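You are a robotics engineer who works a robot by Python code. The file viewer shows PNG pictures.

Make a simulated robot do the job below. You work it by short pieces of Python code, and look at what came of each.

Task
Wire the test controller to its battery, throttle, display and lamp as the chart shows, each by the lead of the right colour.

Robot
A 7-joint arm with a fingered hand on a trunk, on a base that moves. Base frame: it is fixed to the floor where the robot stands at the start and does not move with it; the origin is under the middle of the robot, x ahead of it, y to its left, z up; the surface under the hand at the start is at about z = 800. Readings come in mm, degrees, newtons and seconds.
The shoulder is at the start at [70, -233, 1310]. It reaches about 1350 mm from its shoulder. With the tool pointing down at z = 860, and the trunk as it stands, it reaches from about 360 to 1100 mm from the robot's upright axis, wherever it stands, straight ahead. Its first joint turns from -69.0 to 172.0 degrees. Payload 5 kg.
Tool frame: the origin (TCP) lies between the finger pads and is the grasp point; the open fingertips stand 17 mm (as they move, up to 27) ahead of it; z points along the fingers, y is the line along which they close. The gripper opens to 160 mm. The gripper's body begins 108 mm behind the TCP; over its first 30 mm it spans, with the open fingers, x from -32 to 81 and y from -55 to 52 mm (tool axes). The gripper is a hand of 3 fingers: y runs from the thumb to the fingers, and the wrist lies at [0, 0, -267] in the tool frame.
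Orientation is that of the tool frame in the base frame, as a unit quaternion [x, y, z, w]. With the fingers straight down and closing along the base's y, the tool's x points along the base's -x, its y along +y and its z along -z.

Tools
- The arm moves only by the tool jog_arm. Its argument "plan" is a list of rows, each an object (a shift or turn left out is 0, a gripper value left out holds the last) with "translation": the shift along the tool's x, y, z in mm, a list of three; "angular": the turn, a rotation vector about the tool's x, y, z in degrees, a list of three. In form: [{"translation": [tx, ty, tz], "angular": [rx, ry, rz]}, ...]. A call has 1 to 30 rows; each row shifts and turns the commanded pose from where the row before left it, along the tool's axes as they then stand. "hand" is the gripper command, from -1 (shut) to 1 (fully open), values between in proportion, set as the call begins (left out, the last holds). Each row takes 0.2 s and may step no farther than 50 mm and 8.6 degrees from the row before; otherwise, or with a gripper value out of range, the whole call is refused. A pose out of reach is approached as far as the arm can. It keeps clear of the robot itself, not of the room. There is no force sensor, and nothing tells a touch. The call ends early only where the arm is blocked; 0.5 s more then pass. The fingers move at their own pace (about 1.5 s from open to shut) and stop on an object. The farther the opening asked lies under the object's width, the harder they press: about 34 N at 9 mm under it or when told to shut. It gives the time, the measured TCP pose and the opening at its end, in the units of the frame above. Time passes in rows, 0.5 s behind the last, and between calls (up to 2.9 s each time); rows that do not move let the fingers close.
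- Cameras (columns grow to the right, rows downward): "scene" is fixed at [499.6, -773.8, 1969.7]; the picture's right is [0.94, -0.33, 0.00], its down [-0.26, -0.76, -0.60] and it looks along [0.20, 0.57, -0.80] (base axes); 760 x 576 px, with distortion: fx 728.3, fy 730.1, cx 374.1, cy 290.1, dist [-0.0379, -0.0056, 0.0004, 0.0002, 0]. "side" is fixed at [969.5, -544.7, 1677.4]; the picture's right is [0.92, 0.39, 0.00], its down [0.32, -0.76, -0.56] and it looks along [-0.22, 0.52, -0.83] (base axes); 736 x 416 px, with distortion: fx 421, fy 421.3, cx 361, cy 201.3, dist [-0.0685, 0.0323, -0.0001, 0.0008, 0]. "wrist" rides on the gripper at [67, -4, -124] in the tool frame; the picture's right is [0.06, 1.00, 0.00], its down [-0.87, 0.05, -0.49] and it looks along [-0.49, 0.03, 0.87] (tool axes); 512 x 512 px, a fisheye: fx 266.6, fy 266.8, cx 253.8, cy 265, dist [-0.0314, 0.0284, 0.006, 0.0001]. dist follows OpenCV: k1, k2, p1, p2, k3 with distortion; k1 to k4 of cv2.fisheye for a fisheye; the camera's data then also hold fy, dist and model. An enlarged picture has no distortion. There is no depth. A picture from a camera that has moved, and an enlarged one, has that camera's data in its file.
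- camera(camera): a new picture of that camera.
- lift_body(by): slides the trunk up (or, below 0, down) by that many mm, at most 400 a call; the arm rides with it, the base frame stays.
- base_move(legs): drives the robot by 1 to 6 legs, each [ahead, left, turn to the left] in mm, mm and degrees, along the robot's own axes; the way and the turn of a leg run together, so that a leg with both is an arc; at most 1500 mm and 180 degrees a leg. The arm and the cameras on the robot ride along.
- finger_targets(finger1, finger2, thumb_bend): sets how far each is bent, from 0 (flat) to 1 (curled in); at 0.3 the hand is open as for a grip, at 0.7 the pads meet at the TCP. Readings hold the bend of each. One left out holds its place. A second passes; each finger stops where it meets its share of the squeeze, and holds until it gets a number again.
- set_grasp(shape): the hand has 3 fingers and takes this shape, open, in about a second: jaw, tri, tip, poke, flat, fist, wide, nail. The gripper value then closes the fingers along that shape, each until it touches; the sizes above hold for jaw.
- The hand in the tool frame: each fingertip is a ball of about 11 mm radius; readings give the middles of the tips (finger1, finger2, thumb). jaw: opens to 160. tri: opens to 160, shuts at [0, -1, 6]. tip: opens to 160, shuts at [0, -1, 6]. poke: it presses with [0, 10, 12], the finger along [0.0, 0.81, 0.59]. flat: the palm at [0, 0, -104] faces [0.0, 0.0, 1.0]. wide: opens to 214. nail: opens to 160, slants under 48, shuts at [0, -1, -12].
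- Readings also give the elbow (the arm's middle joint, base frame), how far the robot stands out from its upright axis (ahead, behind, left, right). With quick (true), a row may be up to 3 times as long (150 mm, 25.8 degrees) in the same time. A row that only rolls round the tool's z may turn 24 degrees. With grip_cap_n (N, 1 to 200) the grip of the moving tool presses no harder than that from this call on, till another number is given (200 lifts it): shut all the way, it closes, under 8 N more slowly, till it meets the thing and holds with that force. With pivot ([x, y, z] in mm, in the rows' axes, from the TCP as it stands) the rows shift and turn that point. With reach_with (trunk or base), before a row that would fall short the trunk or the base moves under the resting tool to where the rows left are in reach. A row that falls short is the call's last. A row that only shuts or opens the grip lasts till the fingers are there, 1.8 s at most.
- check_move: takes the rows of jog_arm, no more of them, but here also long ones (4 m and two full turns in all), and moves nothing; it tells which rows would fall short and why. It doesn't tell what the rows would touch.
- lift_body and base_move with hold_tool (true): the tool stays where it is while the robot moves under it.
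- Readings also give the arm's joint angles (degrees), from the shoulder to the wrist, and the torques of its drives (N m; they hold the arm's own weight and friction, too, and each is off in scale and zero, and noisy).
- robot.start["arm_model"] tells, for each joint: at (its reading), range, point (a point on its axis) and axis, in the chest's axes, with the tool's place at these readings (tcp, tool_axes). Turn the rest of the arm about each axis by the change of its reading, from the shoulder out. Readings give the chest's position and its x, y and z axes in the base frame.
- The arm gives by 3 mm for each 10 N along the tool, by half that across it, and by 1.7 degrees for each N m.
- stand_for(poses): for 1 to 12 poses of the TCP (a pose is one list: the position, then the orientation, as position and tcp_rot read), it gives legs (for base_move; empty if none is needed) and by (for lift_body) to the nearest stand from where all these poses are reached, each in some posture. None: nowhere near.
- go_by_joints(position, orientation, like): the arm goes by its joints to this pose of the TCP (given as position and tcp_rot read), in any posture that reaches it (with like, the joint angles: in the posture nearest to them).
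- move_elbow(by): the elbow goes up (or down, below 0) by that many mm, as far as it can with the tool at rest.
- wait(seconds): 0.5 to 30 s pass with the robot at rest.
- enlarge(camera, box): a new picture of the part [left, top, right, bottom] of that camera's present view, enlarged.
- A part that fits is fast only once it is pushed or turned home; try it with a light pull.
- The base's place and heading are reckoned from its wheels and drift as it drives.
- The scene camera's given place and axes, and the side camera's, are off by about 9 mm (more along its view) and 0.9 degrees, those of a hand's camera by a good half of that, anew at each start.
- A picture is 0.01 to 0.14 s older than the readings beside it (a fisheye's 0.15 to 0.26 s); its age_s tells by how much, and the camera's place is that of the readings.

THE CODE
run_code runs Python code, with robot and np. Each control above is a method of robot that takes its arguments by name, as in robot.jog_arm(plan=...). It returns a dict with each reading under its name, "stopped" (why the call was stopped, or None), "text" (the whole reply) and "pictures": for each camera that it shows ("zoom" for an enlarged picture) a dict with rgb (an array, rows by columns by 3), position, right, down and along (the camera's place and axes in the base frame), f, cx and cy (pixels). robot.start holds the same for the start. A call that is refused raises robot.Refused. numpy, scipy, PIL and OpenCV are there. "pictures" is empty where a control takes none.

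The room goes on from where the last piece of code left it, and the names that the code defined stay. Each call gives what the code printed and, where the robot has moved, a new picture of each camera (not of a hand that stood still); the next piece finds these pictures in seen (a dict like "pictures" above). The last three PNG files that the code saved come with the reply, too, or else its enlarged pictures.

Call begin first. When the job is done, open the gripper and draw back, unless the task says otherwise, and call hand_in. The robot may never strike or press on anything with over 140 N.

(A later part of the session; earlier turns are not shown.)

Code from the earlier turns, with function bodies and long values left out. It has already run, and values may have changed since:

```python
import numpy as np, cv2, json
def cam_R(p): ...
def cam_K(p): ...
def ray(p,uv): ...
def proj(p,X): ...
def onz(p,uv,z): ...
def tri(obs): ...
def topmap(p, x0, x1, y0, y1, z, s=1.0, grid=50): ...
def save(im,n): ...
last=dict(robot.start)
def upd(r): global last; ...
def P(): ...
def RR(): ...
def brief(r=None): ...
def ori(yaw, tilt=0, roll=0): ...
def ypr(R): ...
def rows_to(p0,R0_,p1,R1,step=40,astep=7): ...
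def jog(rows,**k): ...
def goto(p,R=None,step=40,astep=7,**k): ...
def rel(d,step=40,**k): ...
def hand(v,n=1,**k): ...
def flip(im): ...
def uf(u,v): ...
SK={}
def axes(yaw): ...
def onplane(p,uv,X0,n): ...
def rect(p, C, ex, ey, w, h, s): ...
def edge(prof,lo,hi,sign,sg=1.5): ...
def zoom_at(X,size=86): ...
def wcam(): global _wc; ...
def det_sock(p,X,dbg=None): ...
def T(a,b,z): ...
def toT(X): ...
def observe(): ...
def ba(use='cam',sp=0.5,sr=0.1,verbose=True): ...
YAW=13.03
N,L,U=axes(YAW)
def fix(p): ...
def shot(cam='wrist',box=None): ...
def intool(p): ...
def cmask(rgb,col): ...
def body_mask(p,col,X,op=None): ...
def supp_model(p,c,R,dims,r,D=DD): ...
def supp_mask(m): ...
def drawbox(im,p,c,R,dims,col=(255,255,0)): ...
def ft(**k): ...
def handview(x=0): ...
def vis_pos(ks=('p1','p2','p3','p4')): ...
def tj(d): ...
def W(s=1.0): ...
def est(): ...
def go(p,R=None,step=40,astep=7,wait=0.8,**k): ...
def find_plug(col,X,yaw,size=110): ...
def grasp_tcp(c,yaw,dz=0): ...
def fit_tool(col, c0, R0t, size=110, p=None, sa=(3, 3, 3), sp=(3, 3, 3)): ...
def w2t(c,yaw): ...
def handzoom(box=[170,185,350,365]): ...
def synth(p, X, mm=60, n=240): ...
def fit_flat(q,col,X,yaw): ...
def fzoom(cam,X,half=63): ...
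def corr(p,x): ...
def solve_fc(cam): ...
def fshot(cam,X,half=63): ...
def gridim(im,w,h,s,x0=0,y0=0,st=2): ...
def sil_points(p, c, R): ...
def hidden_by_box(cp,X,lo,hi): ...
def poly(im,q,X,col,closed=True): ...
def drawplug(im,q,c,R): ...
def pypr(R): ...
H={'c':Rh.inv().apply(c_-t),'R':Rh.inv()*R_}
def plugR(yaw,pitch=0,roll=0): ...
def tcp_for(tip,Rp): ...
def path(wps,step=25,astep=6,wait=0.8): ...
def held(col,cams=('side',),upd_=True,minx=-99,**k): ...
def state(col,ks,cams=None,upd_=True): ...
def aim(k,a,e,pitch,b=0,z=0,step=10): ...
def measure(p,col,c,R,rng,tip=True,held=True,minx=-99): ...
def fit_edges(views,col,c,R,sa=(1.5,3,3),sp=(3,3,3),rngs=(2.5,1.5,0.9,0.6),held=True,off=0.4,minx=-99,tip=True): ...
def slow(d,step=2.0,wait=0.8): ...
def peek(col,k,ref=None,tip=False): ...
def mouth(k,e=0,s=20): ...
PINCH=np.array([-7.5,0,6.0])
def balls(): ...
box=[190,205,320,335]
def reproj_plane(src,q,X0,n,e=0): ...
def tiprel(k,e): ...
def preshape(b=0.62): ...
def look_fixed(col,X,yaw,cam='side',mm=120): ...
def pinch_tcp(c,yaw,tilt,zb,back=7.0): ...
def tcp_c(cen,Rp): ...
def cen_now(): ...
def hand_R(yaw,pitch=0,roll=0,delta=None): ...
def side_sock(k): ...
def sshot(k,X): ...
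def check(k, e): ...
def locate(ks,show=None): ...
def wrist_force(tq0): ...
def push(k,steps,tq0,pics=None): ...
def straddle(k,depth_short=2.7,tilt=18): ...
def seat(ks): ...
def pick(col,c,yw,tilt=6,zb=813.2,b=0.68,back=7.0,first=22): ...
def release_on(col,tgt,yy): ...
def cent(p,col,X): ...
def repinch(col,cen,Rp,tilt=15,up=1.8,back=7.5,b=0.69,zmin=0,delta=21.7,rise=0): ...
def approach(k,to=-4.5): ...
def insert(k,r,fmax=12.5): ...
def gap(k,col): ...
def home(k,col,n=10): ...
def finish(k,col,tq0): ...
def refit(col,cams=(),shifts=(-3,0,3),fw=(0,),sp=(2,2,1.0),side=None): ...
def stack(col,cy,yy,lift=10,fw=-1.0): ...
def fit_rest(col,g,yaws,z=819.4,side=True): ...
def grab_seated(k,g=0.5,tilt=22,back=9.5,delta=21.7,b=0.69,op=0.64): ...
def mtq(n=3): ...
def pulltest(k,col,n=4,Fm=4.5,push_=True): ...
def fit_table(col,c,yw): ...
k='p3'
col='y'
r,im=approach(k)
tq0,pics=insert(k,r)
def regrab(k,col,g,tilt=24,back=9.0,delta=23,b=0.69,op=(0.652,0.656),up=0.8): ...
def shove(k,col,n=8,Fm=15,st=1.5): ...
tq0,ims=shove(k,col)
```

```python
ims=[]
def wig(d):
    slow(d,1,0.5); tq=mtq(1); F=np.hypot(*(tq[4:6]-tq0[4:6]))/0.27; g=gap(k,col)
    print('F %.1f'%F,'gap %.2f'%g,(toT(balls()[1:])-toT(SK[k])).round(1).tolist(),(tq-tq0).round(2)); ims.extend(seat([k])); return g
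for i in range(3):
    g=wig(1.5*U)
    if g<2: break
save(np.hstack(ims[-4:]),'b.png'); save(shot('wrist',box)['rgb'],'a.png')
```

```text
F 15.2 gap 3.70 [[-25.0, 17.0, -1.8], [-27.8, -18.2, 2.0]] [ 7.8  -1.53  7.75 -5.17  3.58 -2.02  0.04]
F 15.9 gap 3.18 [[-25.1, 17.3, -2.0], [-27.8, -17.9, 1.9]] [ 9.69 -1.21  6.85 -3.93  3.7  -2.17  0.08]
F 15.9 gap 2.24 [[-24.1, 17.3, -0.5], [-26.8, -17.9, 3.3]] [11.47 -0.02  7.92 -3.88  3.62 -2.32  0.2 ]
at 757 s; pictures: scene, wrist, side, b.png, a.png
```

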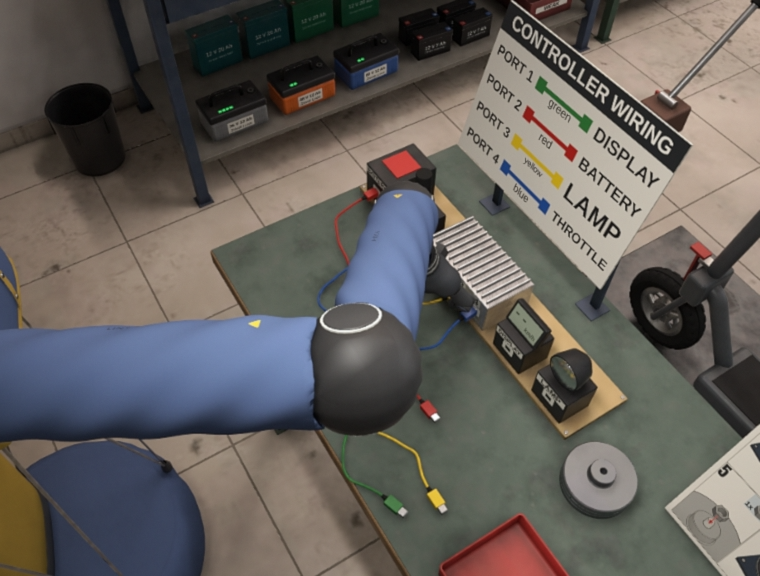

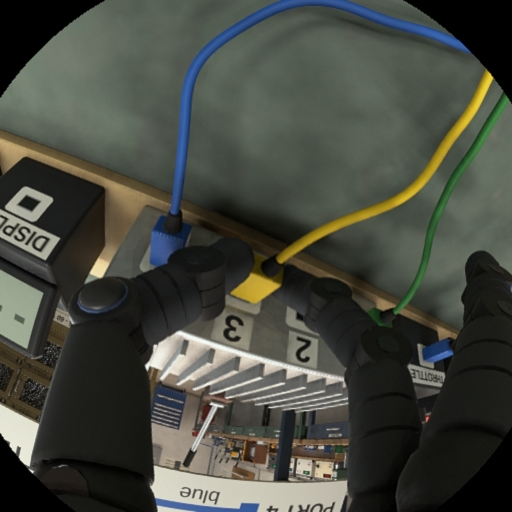

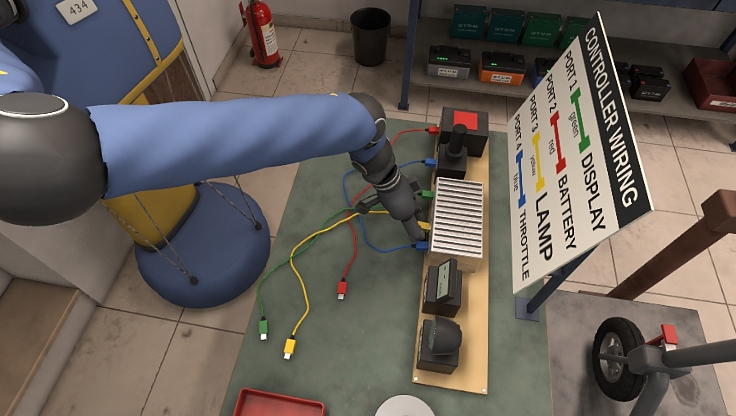

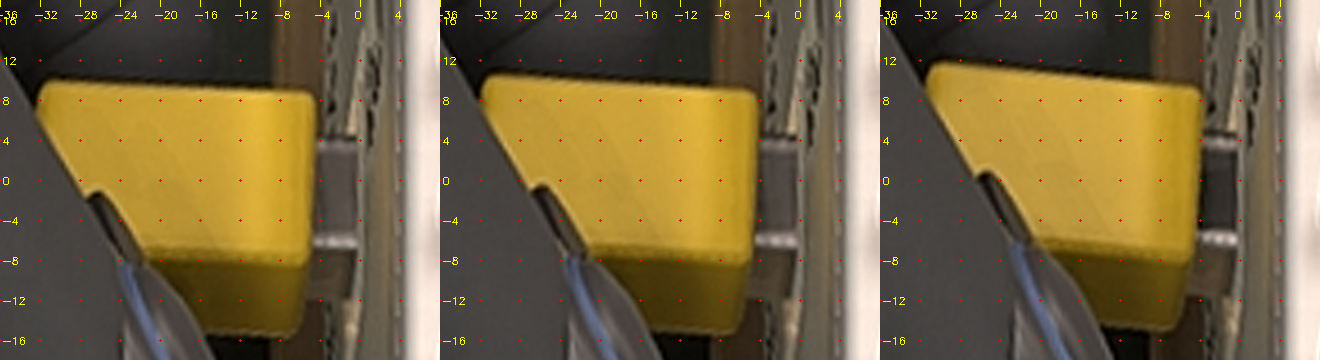

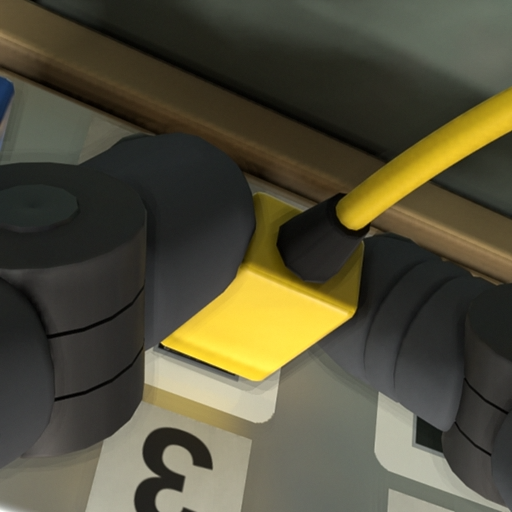

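```python
ims=[]
for d in [-1.2*U-1.0*L,-1.0*U+0.8*N,-1.0*L+0.5*N]:
    g=wig(d)
    if g<1.5: break
save(np.hstack(ims[-4:]),'b.png'); save(shot('wrist',box)['rgb'],'a.png')
```

```text
F 12.4 gap 2.59 [[-23.7, 16.9, -1.0], [-26.4, -18.4, 2.8]] [ 9.62 -1.03  4.76 -6.01  2.74 -1.92 -0.05]
F 13.3 gap 2.77 [[-23.2, 17.2, -2.2], [-26.7, -16.8, 1.2]] [ 8.73 -2.3   5.32 -4.66  2.97 -2.04  0.2 ]
F 12.8 gap 2.85 [[-23.2, 17.0, -2.2], [-26.7, -17.0, 1.2]] [ 7.86 -0.15  4.4  -4.86  2.68 -2.19  0.18]
at 762 s; pictures: scene, wrist, side, b.png, a.png
```

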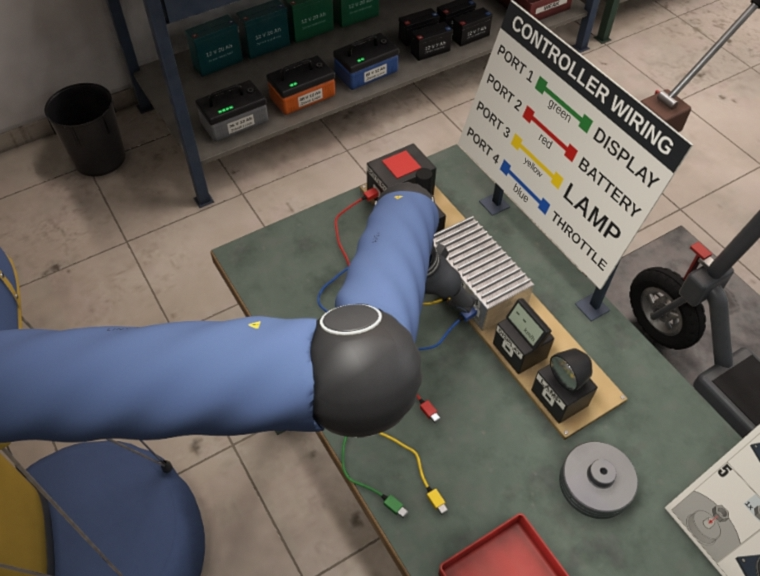

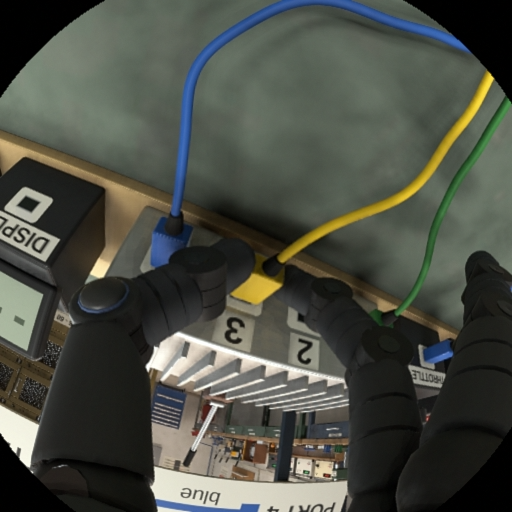

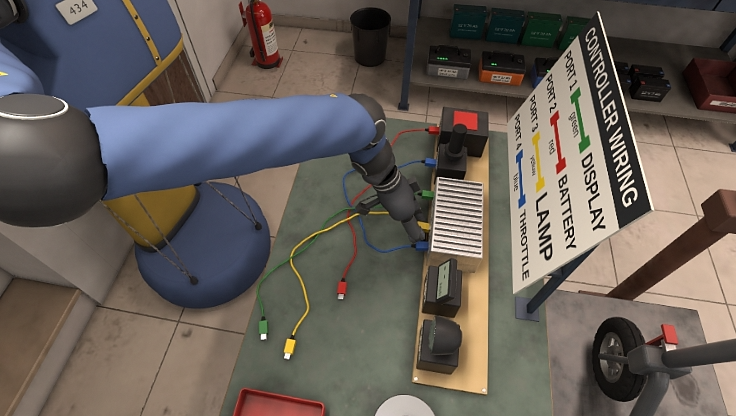

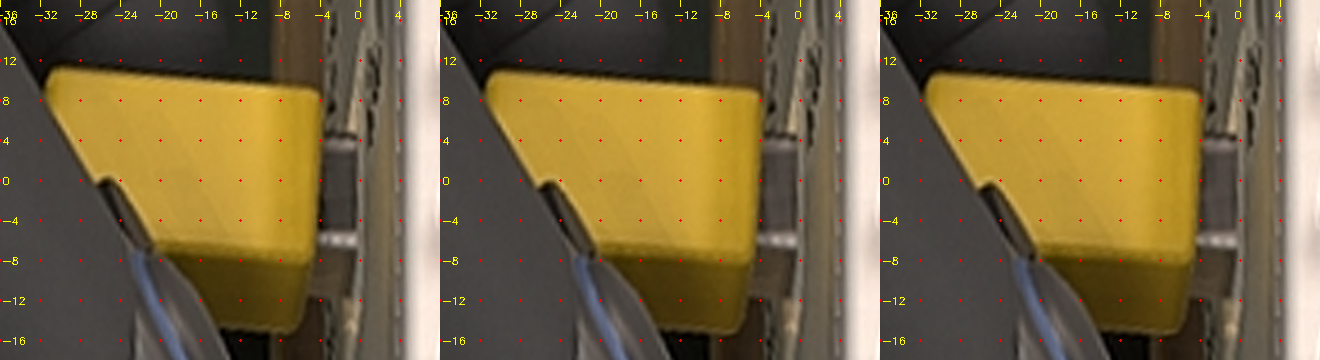

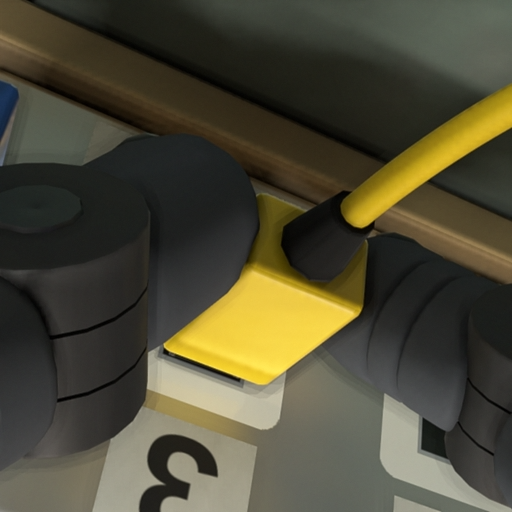

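```python
ims=[]
t,Rh=est(); ax=Rh.inv().apply([0,0,1.0])
jog([{'translation':[0,0,0],'angular':[float(v) for v in ax*1.0]}]*4,pivot=[float(v) for v in PINCH]); 
for d in [-1.5*L,-1.2*L+0.8*N]:
    g=wig(d)
    if g<1.5: break
brief()
save(np.hstack(ims[-4:]),'b.png'); save(shot('wrist',box)['rgb'],'a.png')
```

```text
F 11.4 gap 3.19 [[-24.3, 16.3, -1.9], [-24.8, -18.9, 1.9]] [ 7.09  1.59  5.27 -2.96  2.43 -1.89 -0.02]
F 11.3 gap 3.60 [[-24.3, 14.5, -2.1], [-25.2, -20.4, 1.2]] [ 8.33  2.    4.85 -3.94  2.1  -2.21  0.04]
t 766.5 pos [892.2, -50.9, 852.7] ypr [41.87 22.14 -7.56] w 123.7 bend [0.0, 0.64, 0.69] tips [[15.1, 125.7, -16.5], [-14.8, 20.3, 9.1], [0.3, -10.8, 3.5]] stop None
at 766 s; pictures: scene, wrist, side, b.png, a.png
```

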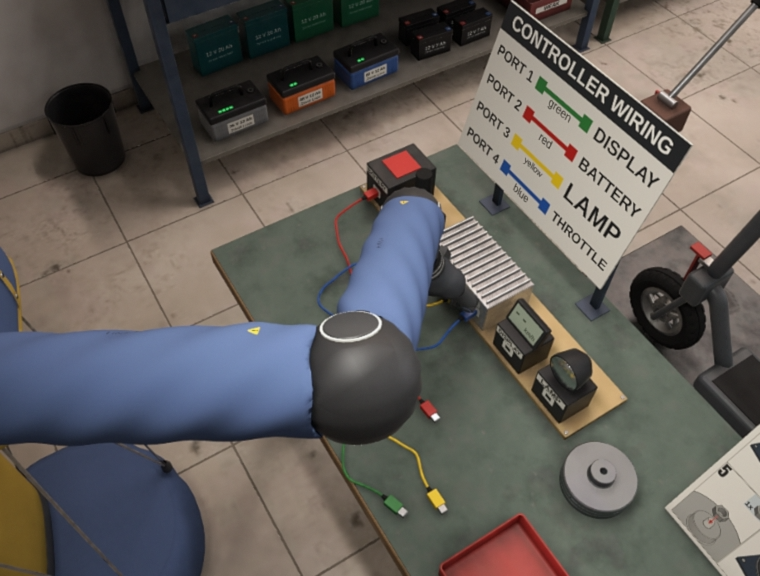

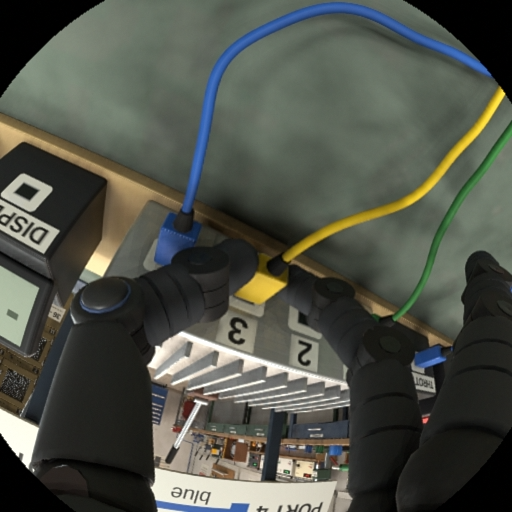

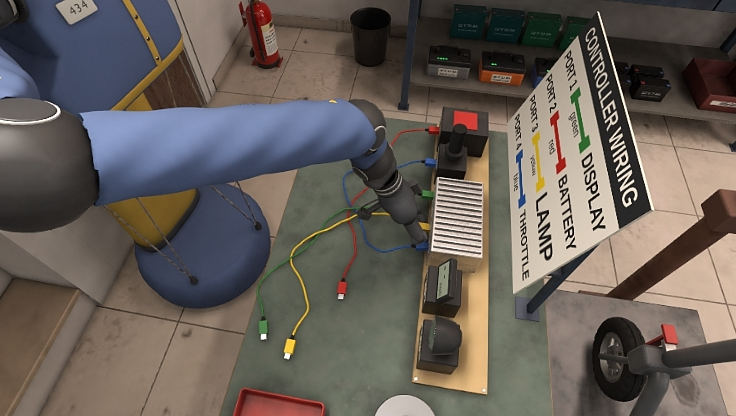

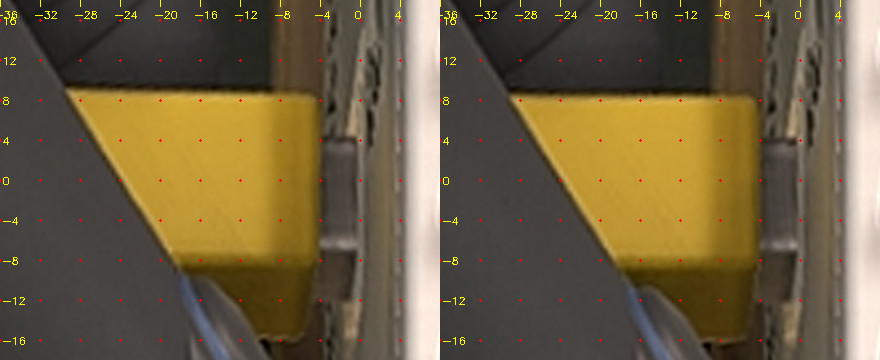

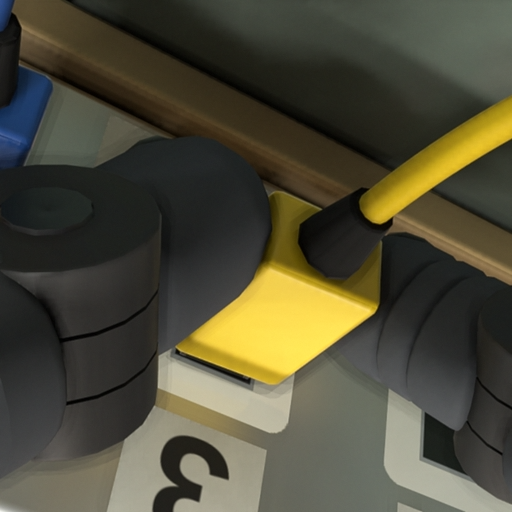

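```python
slow(-4*N+1.5*L,2,0.5); print(last['joint torques'][4:])
ft(finger2=0.645,thumb_bend=0.662); brief(); g=gap(k,col); print('gap',g)
ims=straddle(k,3.0); print('gap',gap(k,col))
save(np.hstack(ims),'a.png'); save(np.hstack(seat([k])),'b.png')
```

```text
[1.47, -0.94, 0.25]
t 769.2 pos [892.9, -49.7, 854.0] ypr [41.76 22.6  -7.97] w 129.7 bend [0.0, 0.64, 0.67] tips [[15.1, 125.7, -16.5], [-14.5, 22.8, 6.6], [0.3, -16.3, 4.4]] stop None
gap 2.734835271659504
   p3 ok hole -0.86 -0.56 bezel -0.66 -0.55
t 777.3 pos [871.2, -49.5, 853.5] ypr [42.73 16.96 -7.29] w 127.4 bend [0.0, 0.69, 0.69] tips [[15.1, 125.7, -16.5], [-15.0, 12.8, 5.9], [-0.3, -14.0, 5.0]] stop None
balls [[-43.59  13.89   1.24]
 [-43.77 -16.69   1.06]]
gap 2.9664596311526217
at 777 s; pictures: scene, wrist, side, a.png, b.png
```

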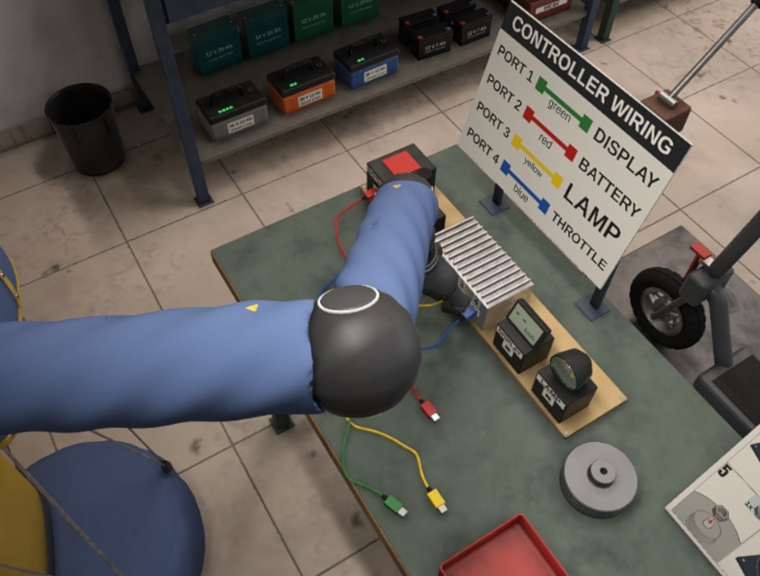

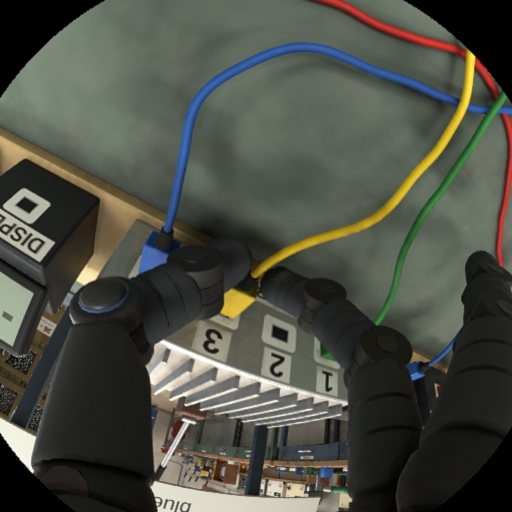

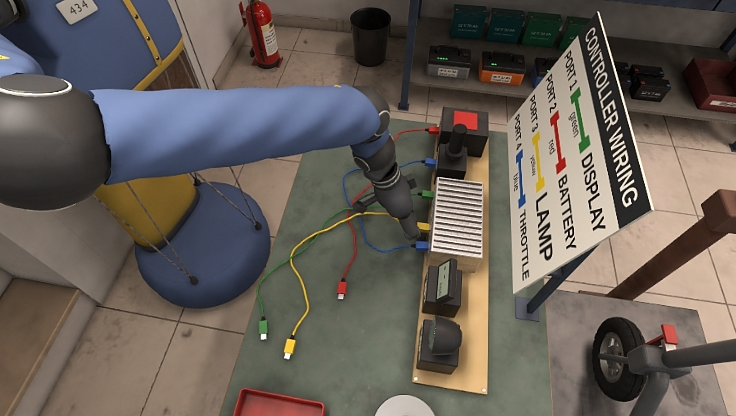

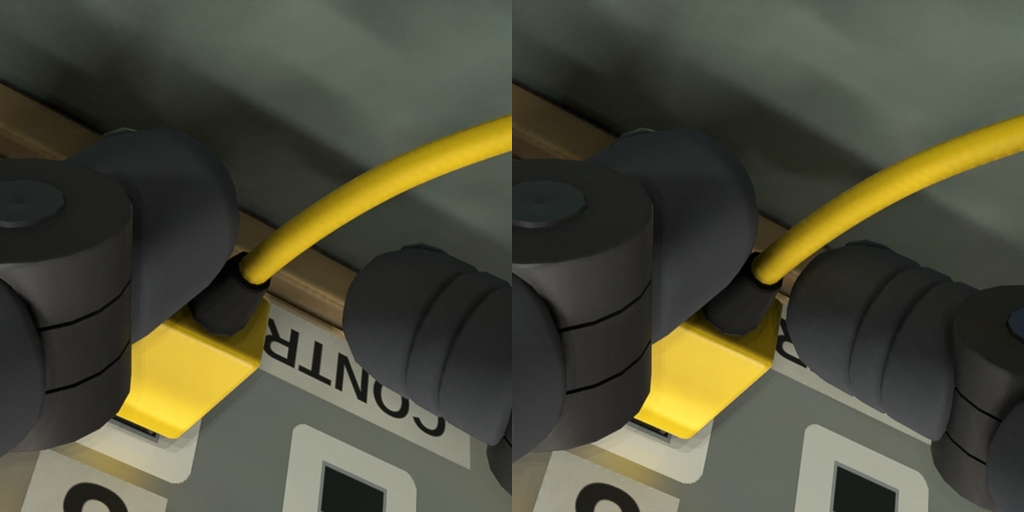

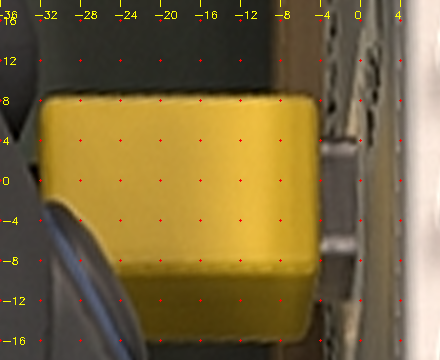

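```python
ft(finger2=0.70,thumb_bend=0.703); W(0.5); print((toT(balls()[1:])-toT(SK[k])).round(1).tolist())
def sgap(k,col):
    # front edge of the plug's top face in the side view
    p=sshot(k,SK[k]-10*N); s=10; im=rect(p,SK[k]-14*N+6.5*U,N,L,44,36,s); m=cmask(im,col).astype(np.float32)
    pr=m[int(13*s):int(22*s)].mean(0); th=0.5*pr[int(22*s):int(29*s)].max(); i=np.nonzero(pr>th)[0]; return 36-(i.max()+1)/s,gridim(im,44,36,10,-14,0,4)
def shove2(k,col,n=8,Fm=18,st=1.8,tq0=None):
    tq0=mtq(2) if tq0 is None else tq0; ims=[]
    for i in range(n):
        slow(st*N,st,0.6); tq=np.array(last['joint torques']); F=np.hypot(*(tq[4:6]-tq0[4:6]))/0.27; g,im=sgap(k,col)
        print('push',i,'F %.1f'%F,'gap %.2f'%g,(toT(balls()[1:])-toT(SK[k])).round(1).tolist(),(tq-tq0).round(2)[4:]); ims.append(im)
        if F>Fm or (g<1.6 and F>9): break
    return tq0,ims
print(sgap(k,col)[0])
tq0,ims=shove2(k,col,n=7)
save(np.hstack(ims[-4:]),'b.png'); save(shot('wrist',box)['rgb'],'a.png')
```

```text
[[-43.0, 11.6, 0.5], [-44.2, -15.5, 1.4]]
3.799999999999997
push 0 F 1.2 gap 4.10 [[-39.9, 11.4, 0.7], [-42.6, -17.8, 3.1]] [ 0.28 -0.15  0.16]
push 1 F 3.9 gap 3.70 [[-41.5, 12.5, 1.2], [-43.6, -14.6, 1.4]] [ 0.58 -0.86  0.12]
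push 2 F 6.1 gap 3.90 [[-41.2, 13.3, -0.2], [-42.8, -14.7, -0.4]] [ 1.08 -1.25  0.22]
push 3 F 9.7 gap 3.80 [[-38.1, 14.3, -0.7], [-40.5, -13.9, -1.3]] [ 1.88 -1.83  0.2 ]
push 4 F 8.0 gap 1.60 [[-37.2, 12.8, -0.1], [-37.3, -17.3, 0.4]] [ 1.4  -1.65  0.36]
push 5 F 8.2 gap -2.70 [[-35.0, 12.9, 0.0], [-35.1, -17.2, 0.5]] [ 1.18 -1.87  0.44]
push 6 F 11.6 gap -2.70 [[-35.4, 14.7, -0.4], [-38.1, -12.1, 1.4]] [ 2.14 -2.3   0.32]
at 788 s; pictures: scene, wrist, side, b.png, a.png
```

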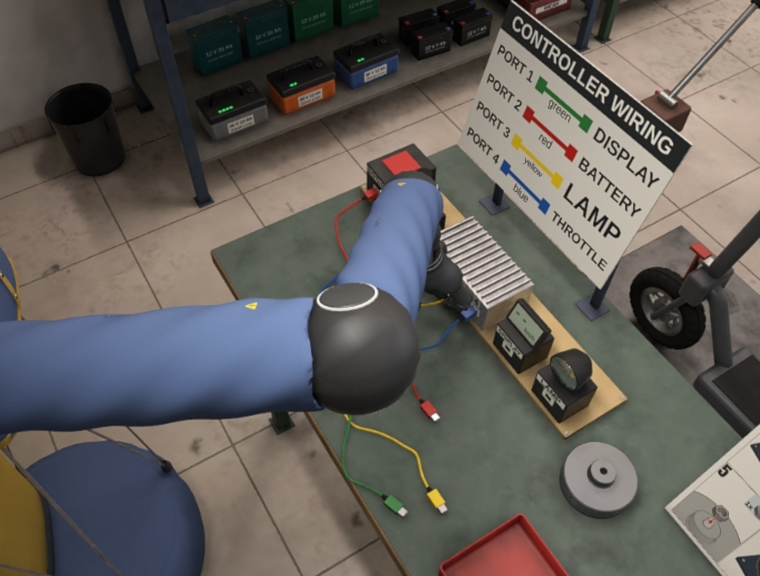

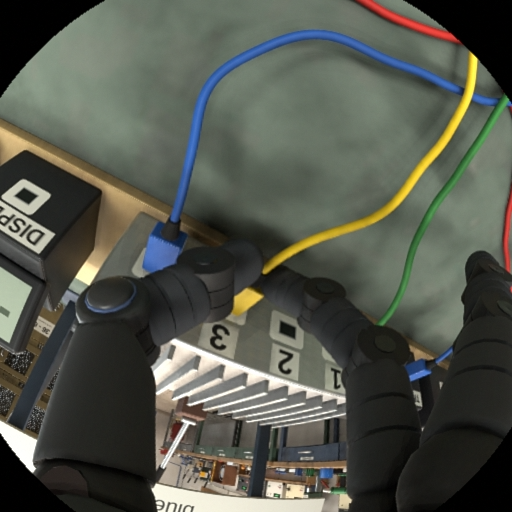

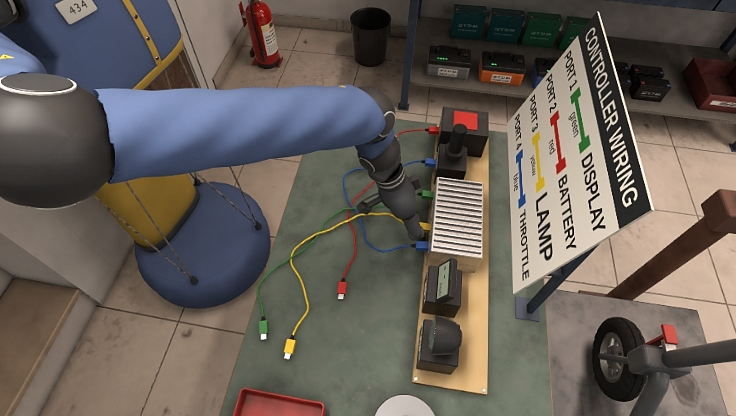

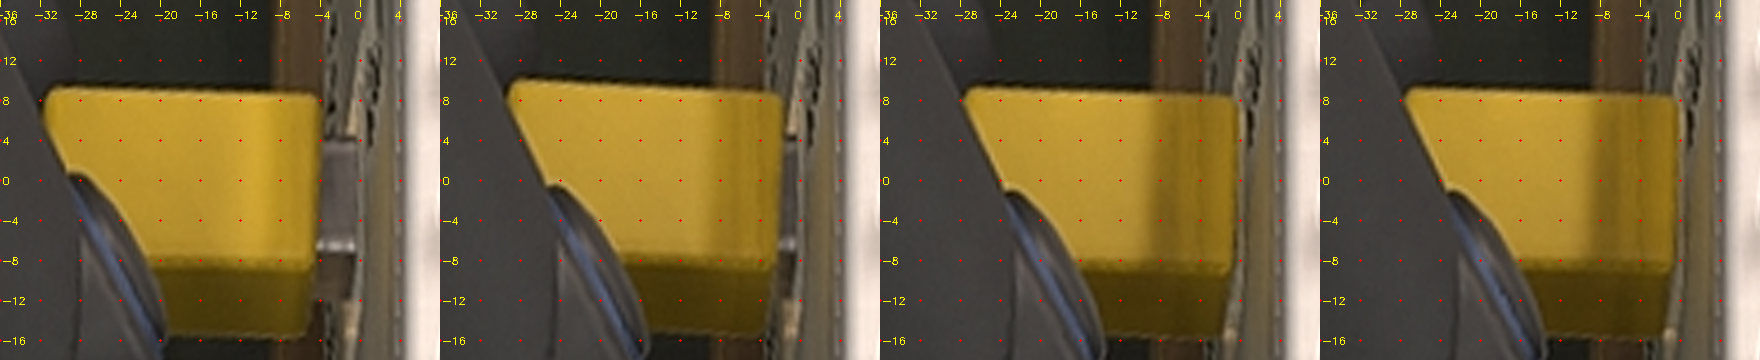

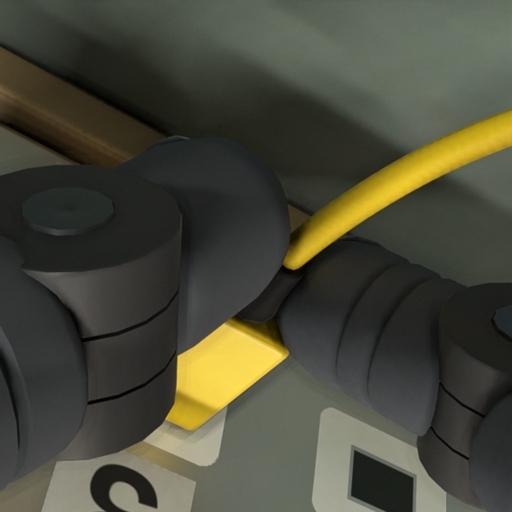

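```python
slow(-3*N,2,0.5)
ims=regrab(k,col,0.3,tilt=24,back=10,delta=25,b=0.685,up=1.5)
pulltest(k,col,n=4,Fm=4.5,push_=False)
print(sgap(k,col)[0])
ft(finger2=0.65,thumb_bend=0.658); brief()
slow(-6*N+22*U,4,0.5); slow(-40*N+30*U,12)
save(np.hstack(ims),'a.png'); save(np.hstack(seat(['p1','p3','p4'])),'b.png')
```

```text
t 790.9 pos [881.1, -47.1, 853.7] ypr [42.59 16.76 -7.19] w 134.6 bend [0.0, 0.65, 0.65] tips [[15.1, 125.7, -16.5], [-15.1, 20.9, 6.1], [-0.1, -20.6, 4.9]] stop None
   p3 BAD hole 0.13 1.98 bezel 0.36 -0.51
[[-27.3, 21.9, 1.3], [-22.9, -23.2, 2.6]] [1.55, -0.19, -0.18]
[[-24.8, 17.2, 1.1], [-25.2, -18.7, 1.2]] [1.45, -0.36, 0.07]
pull 0 F 2.2 gap -0.54 [[-25.0, 17.1, 1.2], [-25.3, -18.9, 1.3]] [-0.58  0.12 -0.09]
pull 1 F 3.9 gap -0.48 [[-25.9, 18.1, 2.0], [-25.9, -18.4, 2.7]] [-0.94  0.46 -0.01]
pull 2 F 5.7 gap -0.60 [[-25.8, 18.3, 2.1], [-25.8, -18.2, 2.9]] [-1.5   0.37 -0.16]
-3.0
t 807.6 pos [889.9, -44.9, 854.5] ypr [40.25 22.27 -9.24] w 134.5 bend [0.0, 0.65, 0.65] tips [[15.1, 125.7, -16.5], [-15.2, 21.1, 6.5], [-0.5, -21.0, 4.4]] stop None
at 812 s; pictures: scene, wrist, side, a.png, b.png
```

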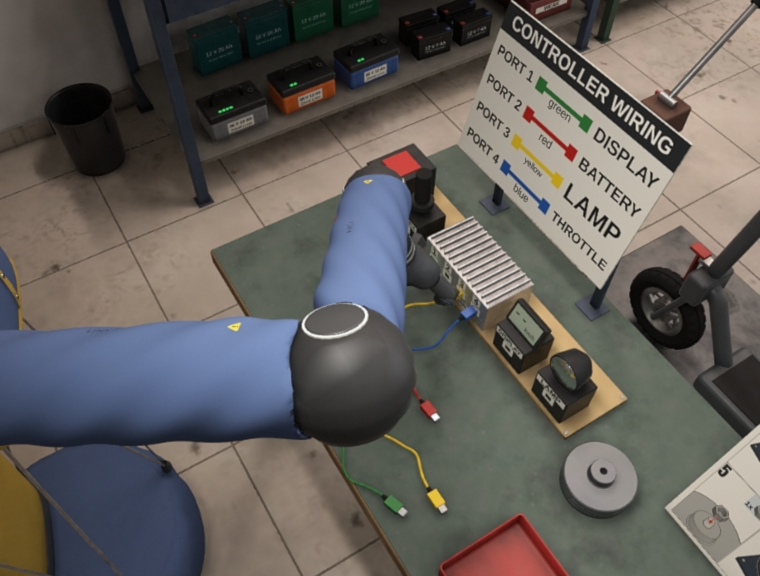

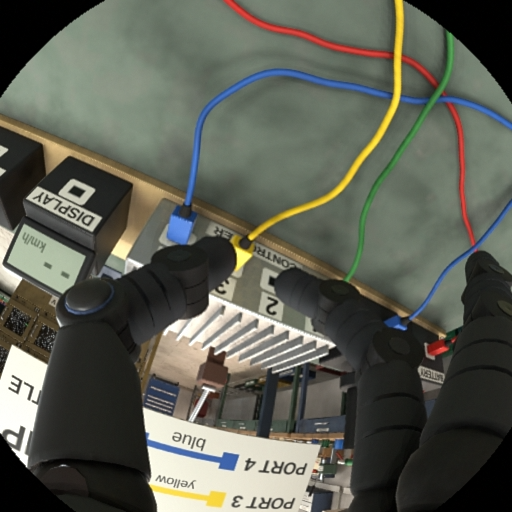

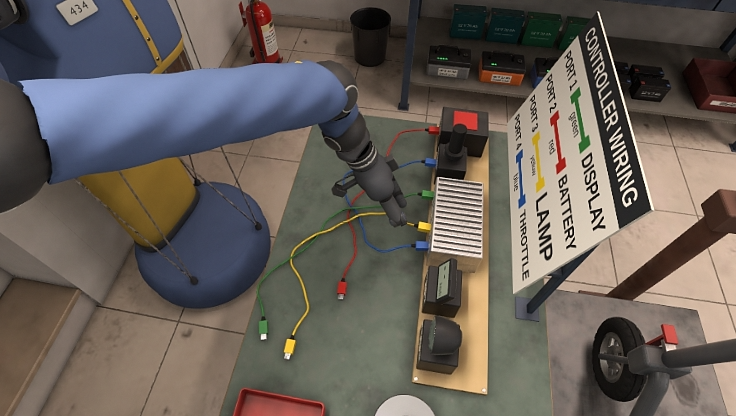

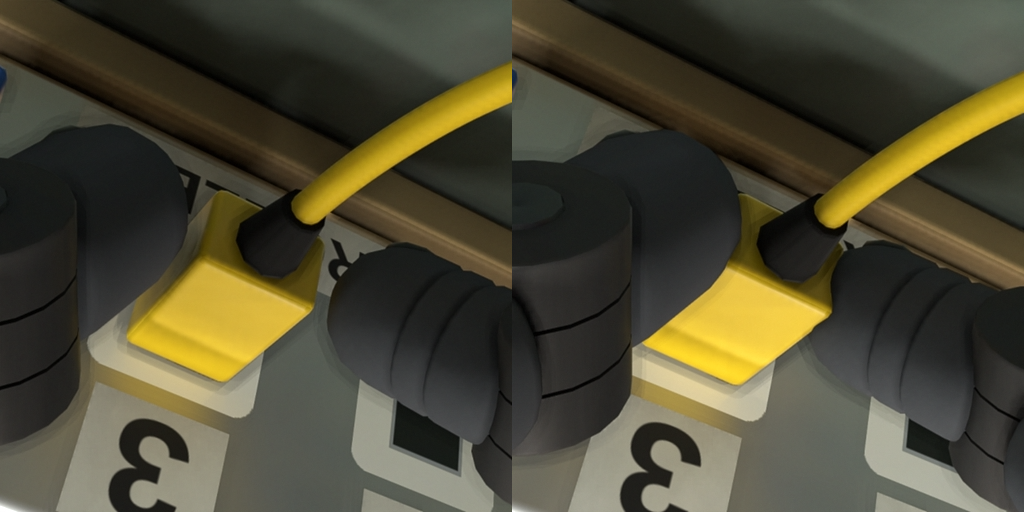

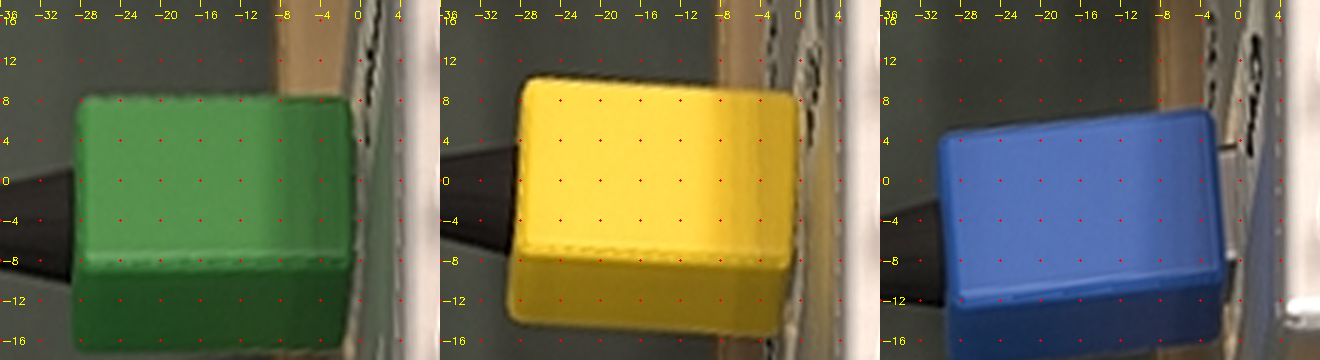

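```python
def straddle_above(k,g,lat=0,tilt=18,op=0.655):
    R=hand_R(YAW,tilt,0,28.5); rear=SK[k]-(28+g)*N; pc=rear-12*N+(lat-0.3)*L+0.3*U
    ft(finger2=op,thumb_bend=op)
    go(pc-R.apply(PINCH)+35*U-4*N,R,step=18,astep=5,wait=0.5)
    go(pc-R.apply(PINCH)+3*U,R,step=6); e=locate([k]); t,Rh=est(); slow(pc-e-(t+Rh.apply(PINCH)))
    ims=[shot('wrist',box)['rgb']]
    ft(finger2=0.675,thumb_bend=0.677); ft(finger2=0.697,thumb_bend=0.70); W(0.5); brief(); ims.append(shot('wrist',box)['rgb'])
    t,Rh=est(); H.update(c=Rh.inv().apply(rear+14*N-3*N-t),R=Rh.inv()*plugR(YAW)); print('balls',(toT(balls()[1:])-toT(SK[k])).round(1).tolist())
    return ims
k='p4'; col='b'
ims=straddle_above(k,2.2,lat=-3); print(sgap(k,col)[0])
save(np.hstack(ims),'a.png'); save(np.hstack(seat([k])),'b.png')
```

```text
p4 BAD hole -0.72 -0.56 bezel -0.26 -0.46
t 821.0 pos [884.2, -97.3, 853.2] ypr [43.06 16.62 -7.22] w 126.1 bend [0.0, 0.69, 0.7] tips [[15.1, 125.7, -16.5], [-15.2, 12.7, 6.2], [0.8, -13.0, 4.8]] stop None
balls [[-41.5, 10.6, 0.2], [-43.3, -19.7, 0.1]]
2.0
at 821 s; pictures: scene, wrist, side, a.png, b.png
```

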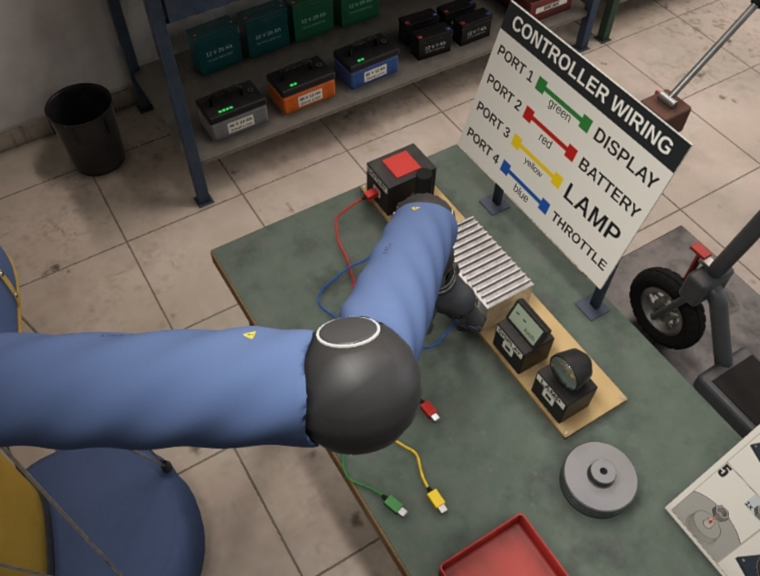

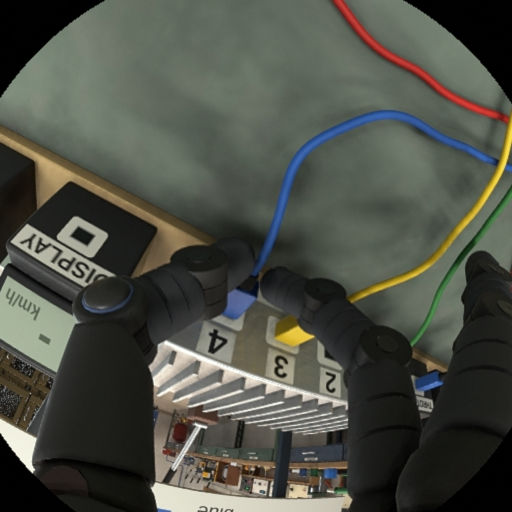

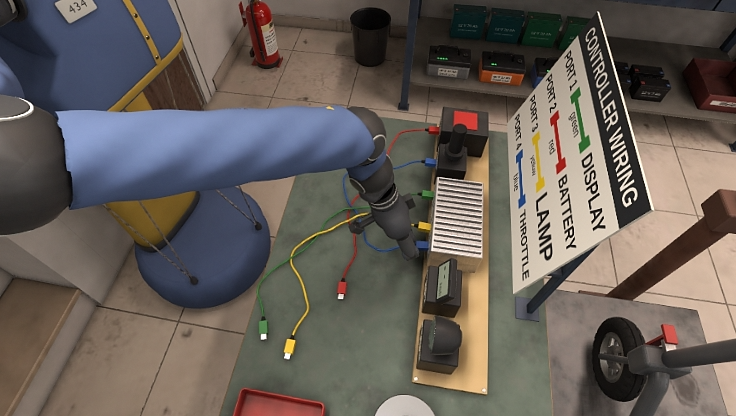

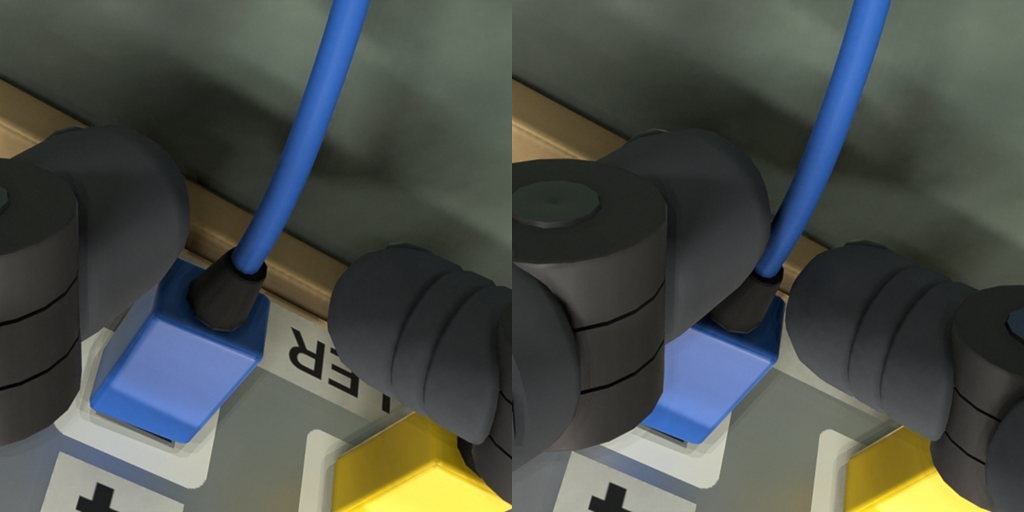

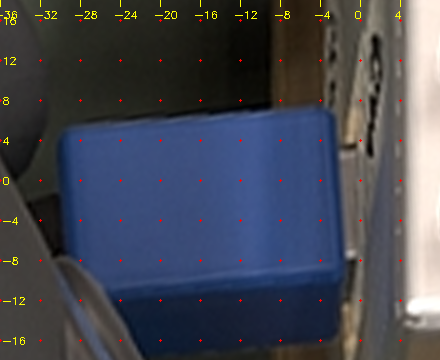

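```python
tq0=mtq(2)
slow(3.5*L+1.5*N+0.7*U,1.5,0.5); print(sgap(k,col)[0],(toT(balls()[1:])-toT(SK[k])).round(1).tolist())
def shove2(k,col,n=8,Fm=16,st=1.8,tq0=None,gd=0.6):
    tq0=mtq(2) if tq0 is None else tq0; ims=[]
    for i in range(n):
        slow(st*N,st,0.6); tq=np.array(last['joint torques']); F=np.hypot(*(tq[4:6]-tq0[4:6]))/0.27; g,im=sgap(k,col)
        print('push',i,'F %.1f'%F,'gap %.2f'%g,(toT(balls()[1:])-toT(SK[k])).round(1).tolist(),(tq-tq0).round(2)[4:]); ims.append(im)
        if F>Fm or (g<gd and F>10): break
    return tq0,ims
tq0,ims=shove2(k,col,n=7,tq0=tq0)
save(np.hstack(ims[-4:]),'b.png'); save(shot('wrist',box)['rgb'],'a.png')
```

```text
1.7999999999999972 [[-39.2, 14.6, 1.3], [-39.4, -13.9, 1.3]]
push 0 F 1.8 gap 1.80 [[-38.6, 15.1, 1.2], [-40.2, -12.3, 0.5]] [ 0.5  -0.06 -0.2 ]
push 1 F 2.3 gap 1.80 [[-37.2, 15.7, -0.6], [-39.7, -12.6, 0.0]] [ 0.52 -0.37 -0.08]
push 2 F 9.8 gap 1.60 [[-36.3, 14.1, 1.5], [-38.2, -15.3, -0.3]] [ 2.16 -1.52 -0.11]
push 3 F 11.0 gap 0.20 [[-35.1, 14.2, 2.0], [-36.4, -15.4, 0.5]] [ 2.7  -1.21 -0.01]
at 828 s; pictures: scene, wrist, side, b.png, a.png
```

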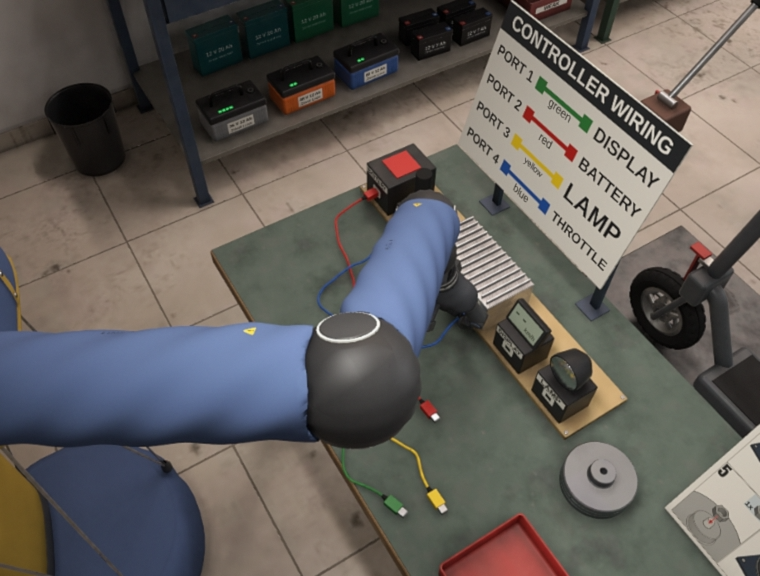

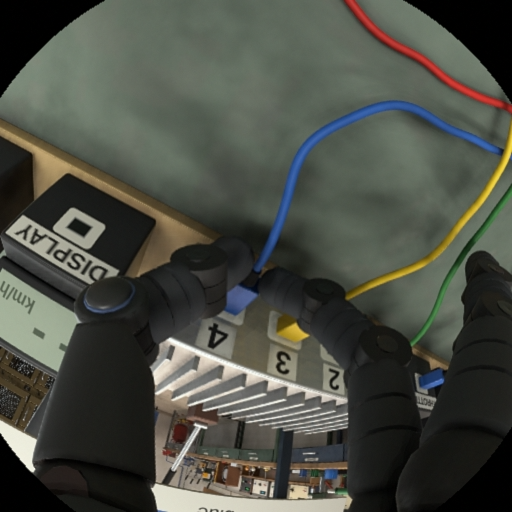

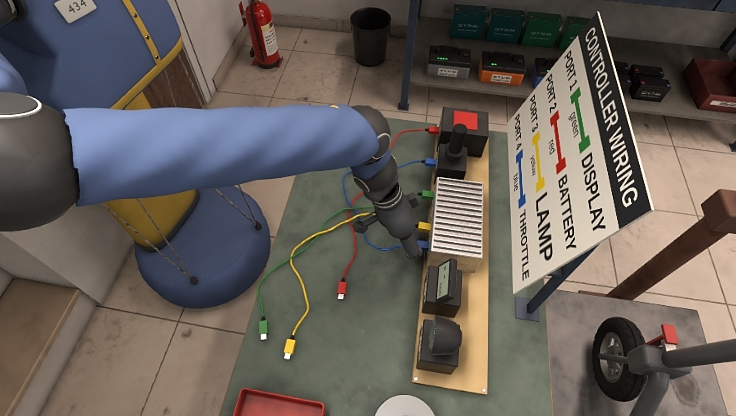

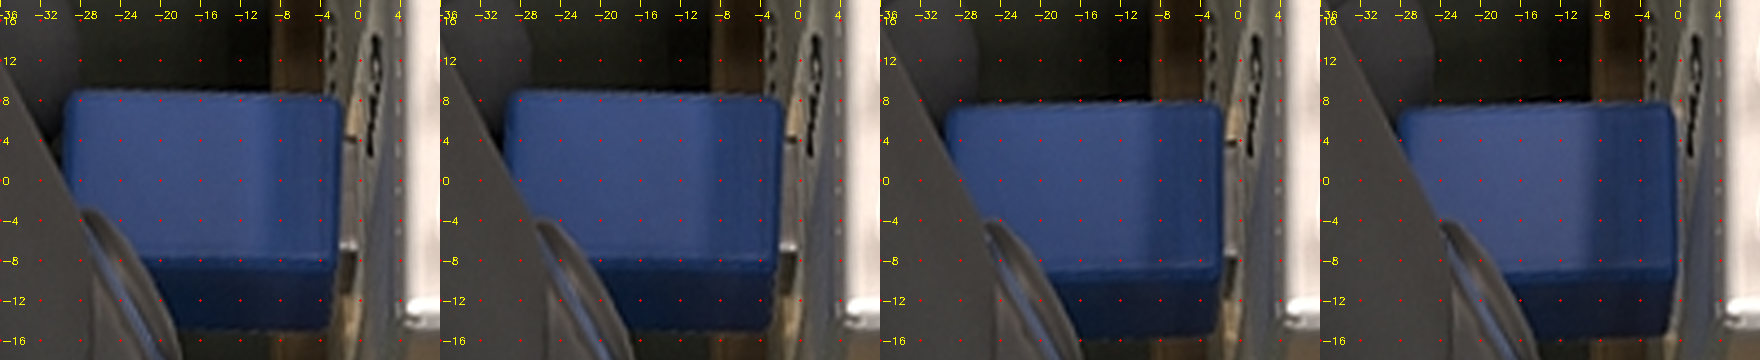

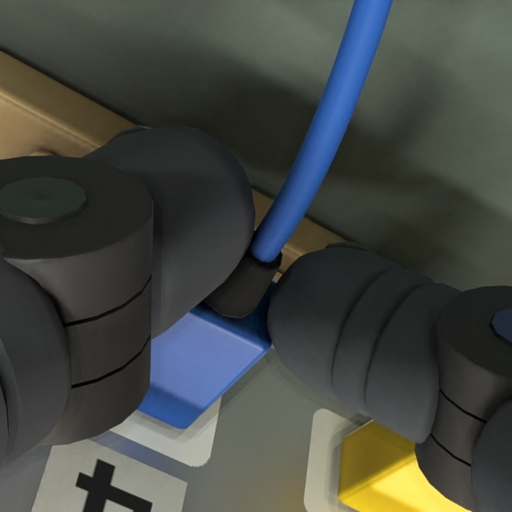

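```python
def leave(op=(0.668,0.672)):
    slow(-4*N,2,0.5); ft(finger2=op[0],thumb_bend=op[1]); brief()
    slow(-4*N+22*U,4,0.5); slow(-30*N+30*U,12,0.6)
tq0,ims=shove2(k,col,n=1,st=1.2,tq0=tq0)
leave(); s4=seat(['p3','p4'])
k='thr'; col='b'
ims=straddle_above(k,1.2,lat=0); print(sgap(k,col)[0])
save(np.hstack(ims),'a.png'); save(np.hstack(s4+seat([k])),'b.png')
```

```text
push 0 F 9.1 gap 0.00 [[-34.6, 16.0, -1.5], [-36.6, -12.8, 1.5]] [ 1.81 -1.66  0.08]
t 832.2 pos [889.8, -91.4, 855.1] ypr [42.97 16.59 -7.31] w 129.8 bend [0.0, 0.67, 0.69] tips [[15.1, 125.7, -16.5], [-15.4, 17.0, 6.2], [-0.1, -16.3, 6.0]] stop None
   thr BAD hole -1.02 -0.77 bezel 1.17 0.52
t 846.9 pos [829.6, 141.0, 853.9] ypr [43.04 16.41 -7.13] w 125.9 bend [0.0, 0.69, 0.7] tips [[15.1, 125.7, -16.5], [-14.6, 13.5, 6.6], [0.4, -12.9, 6.3]] stop None
balls [[-41.5, 16.6, 0.4], [-41.8, -13.8, -0.4]]
1.0
at 847 s; pictures: scene, wrist, side, a.png, b.png
```

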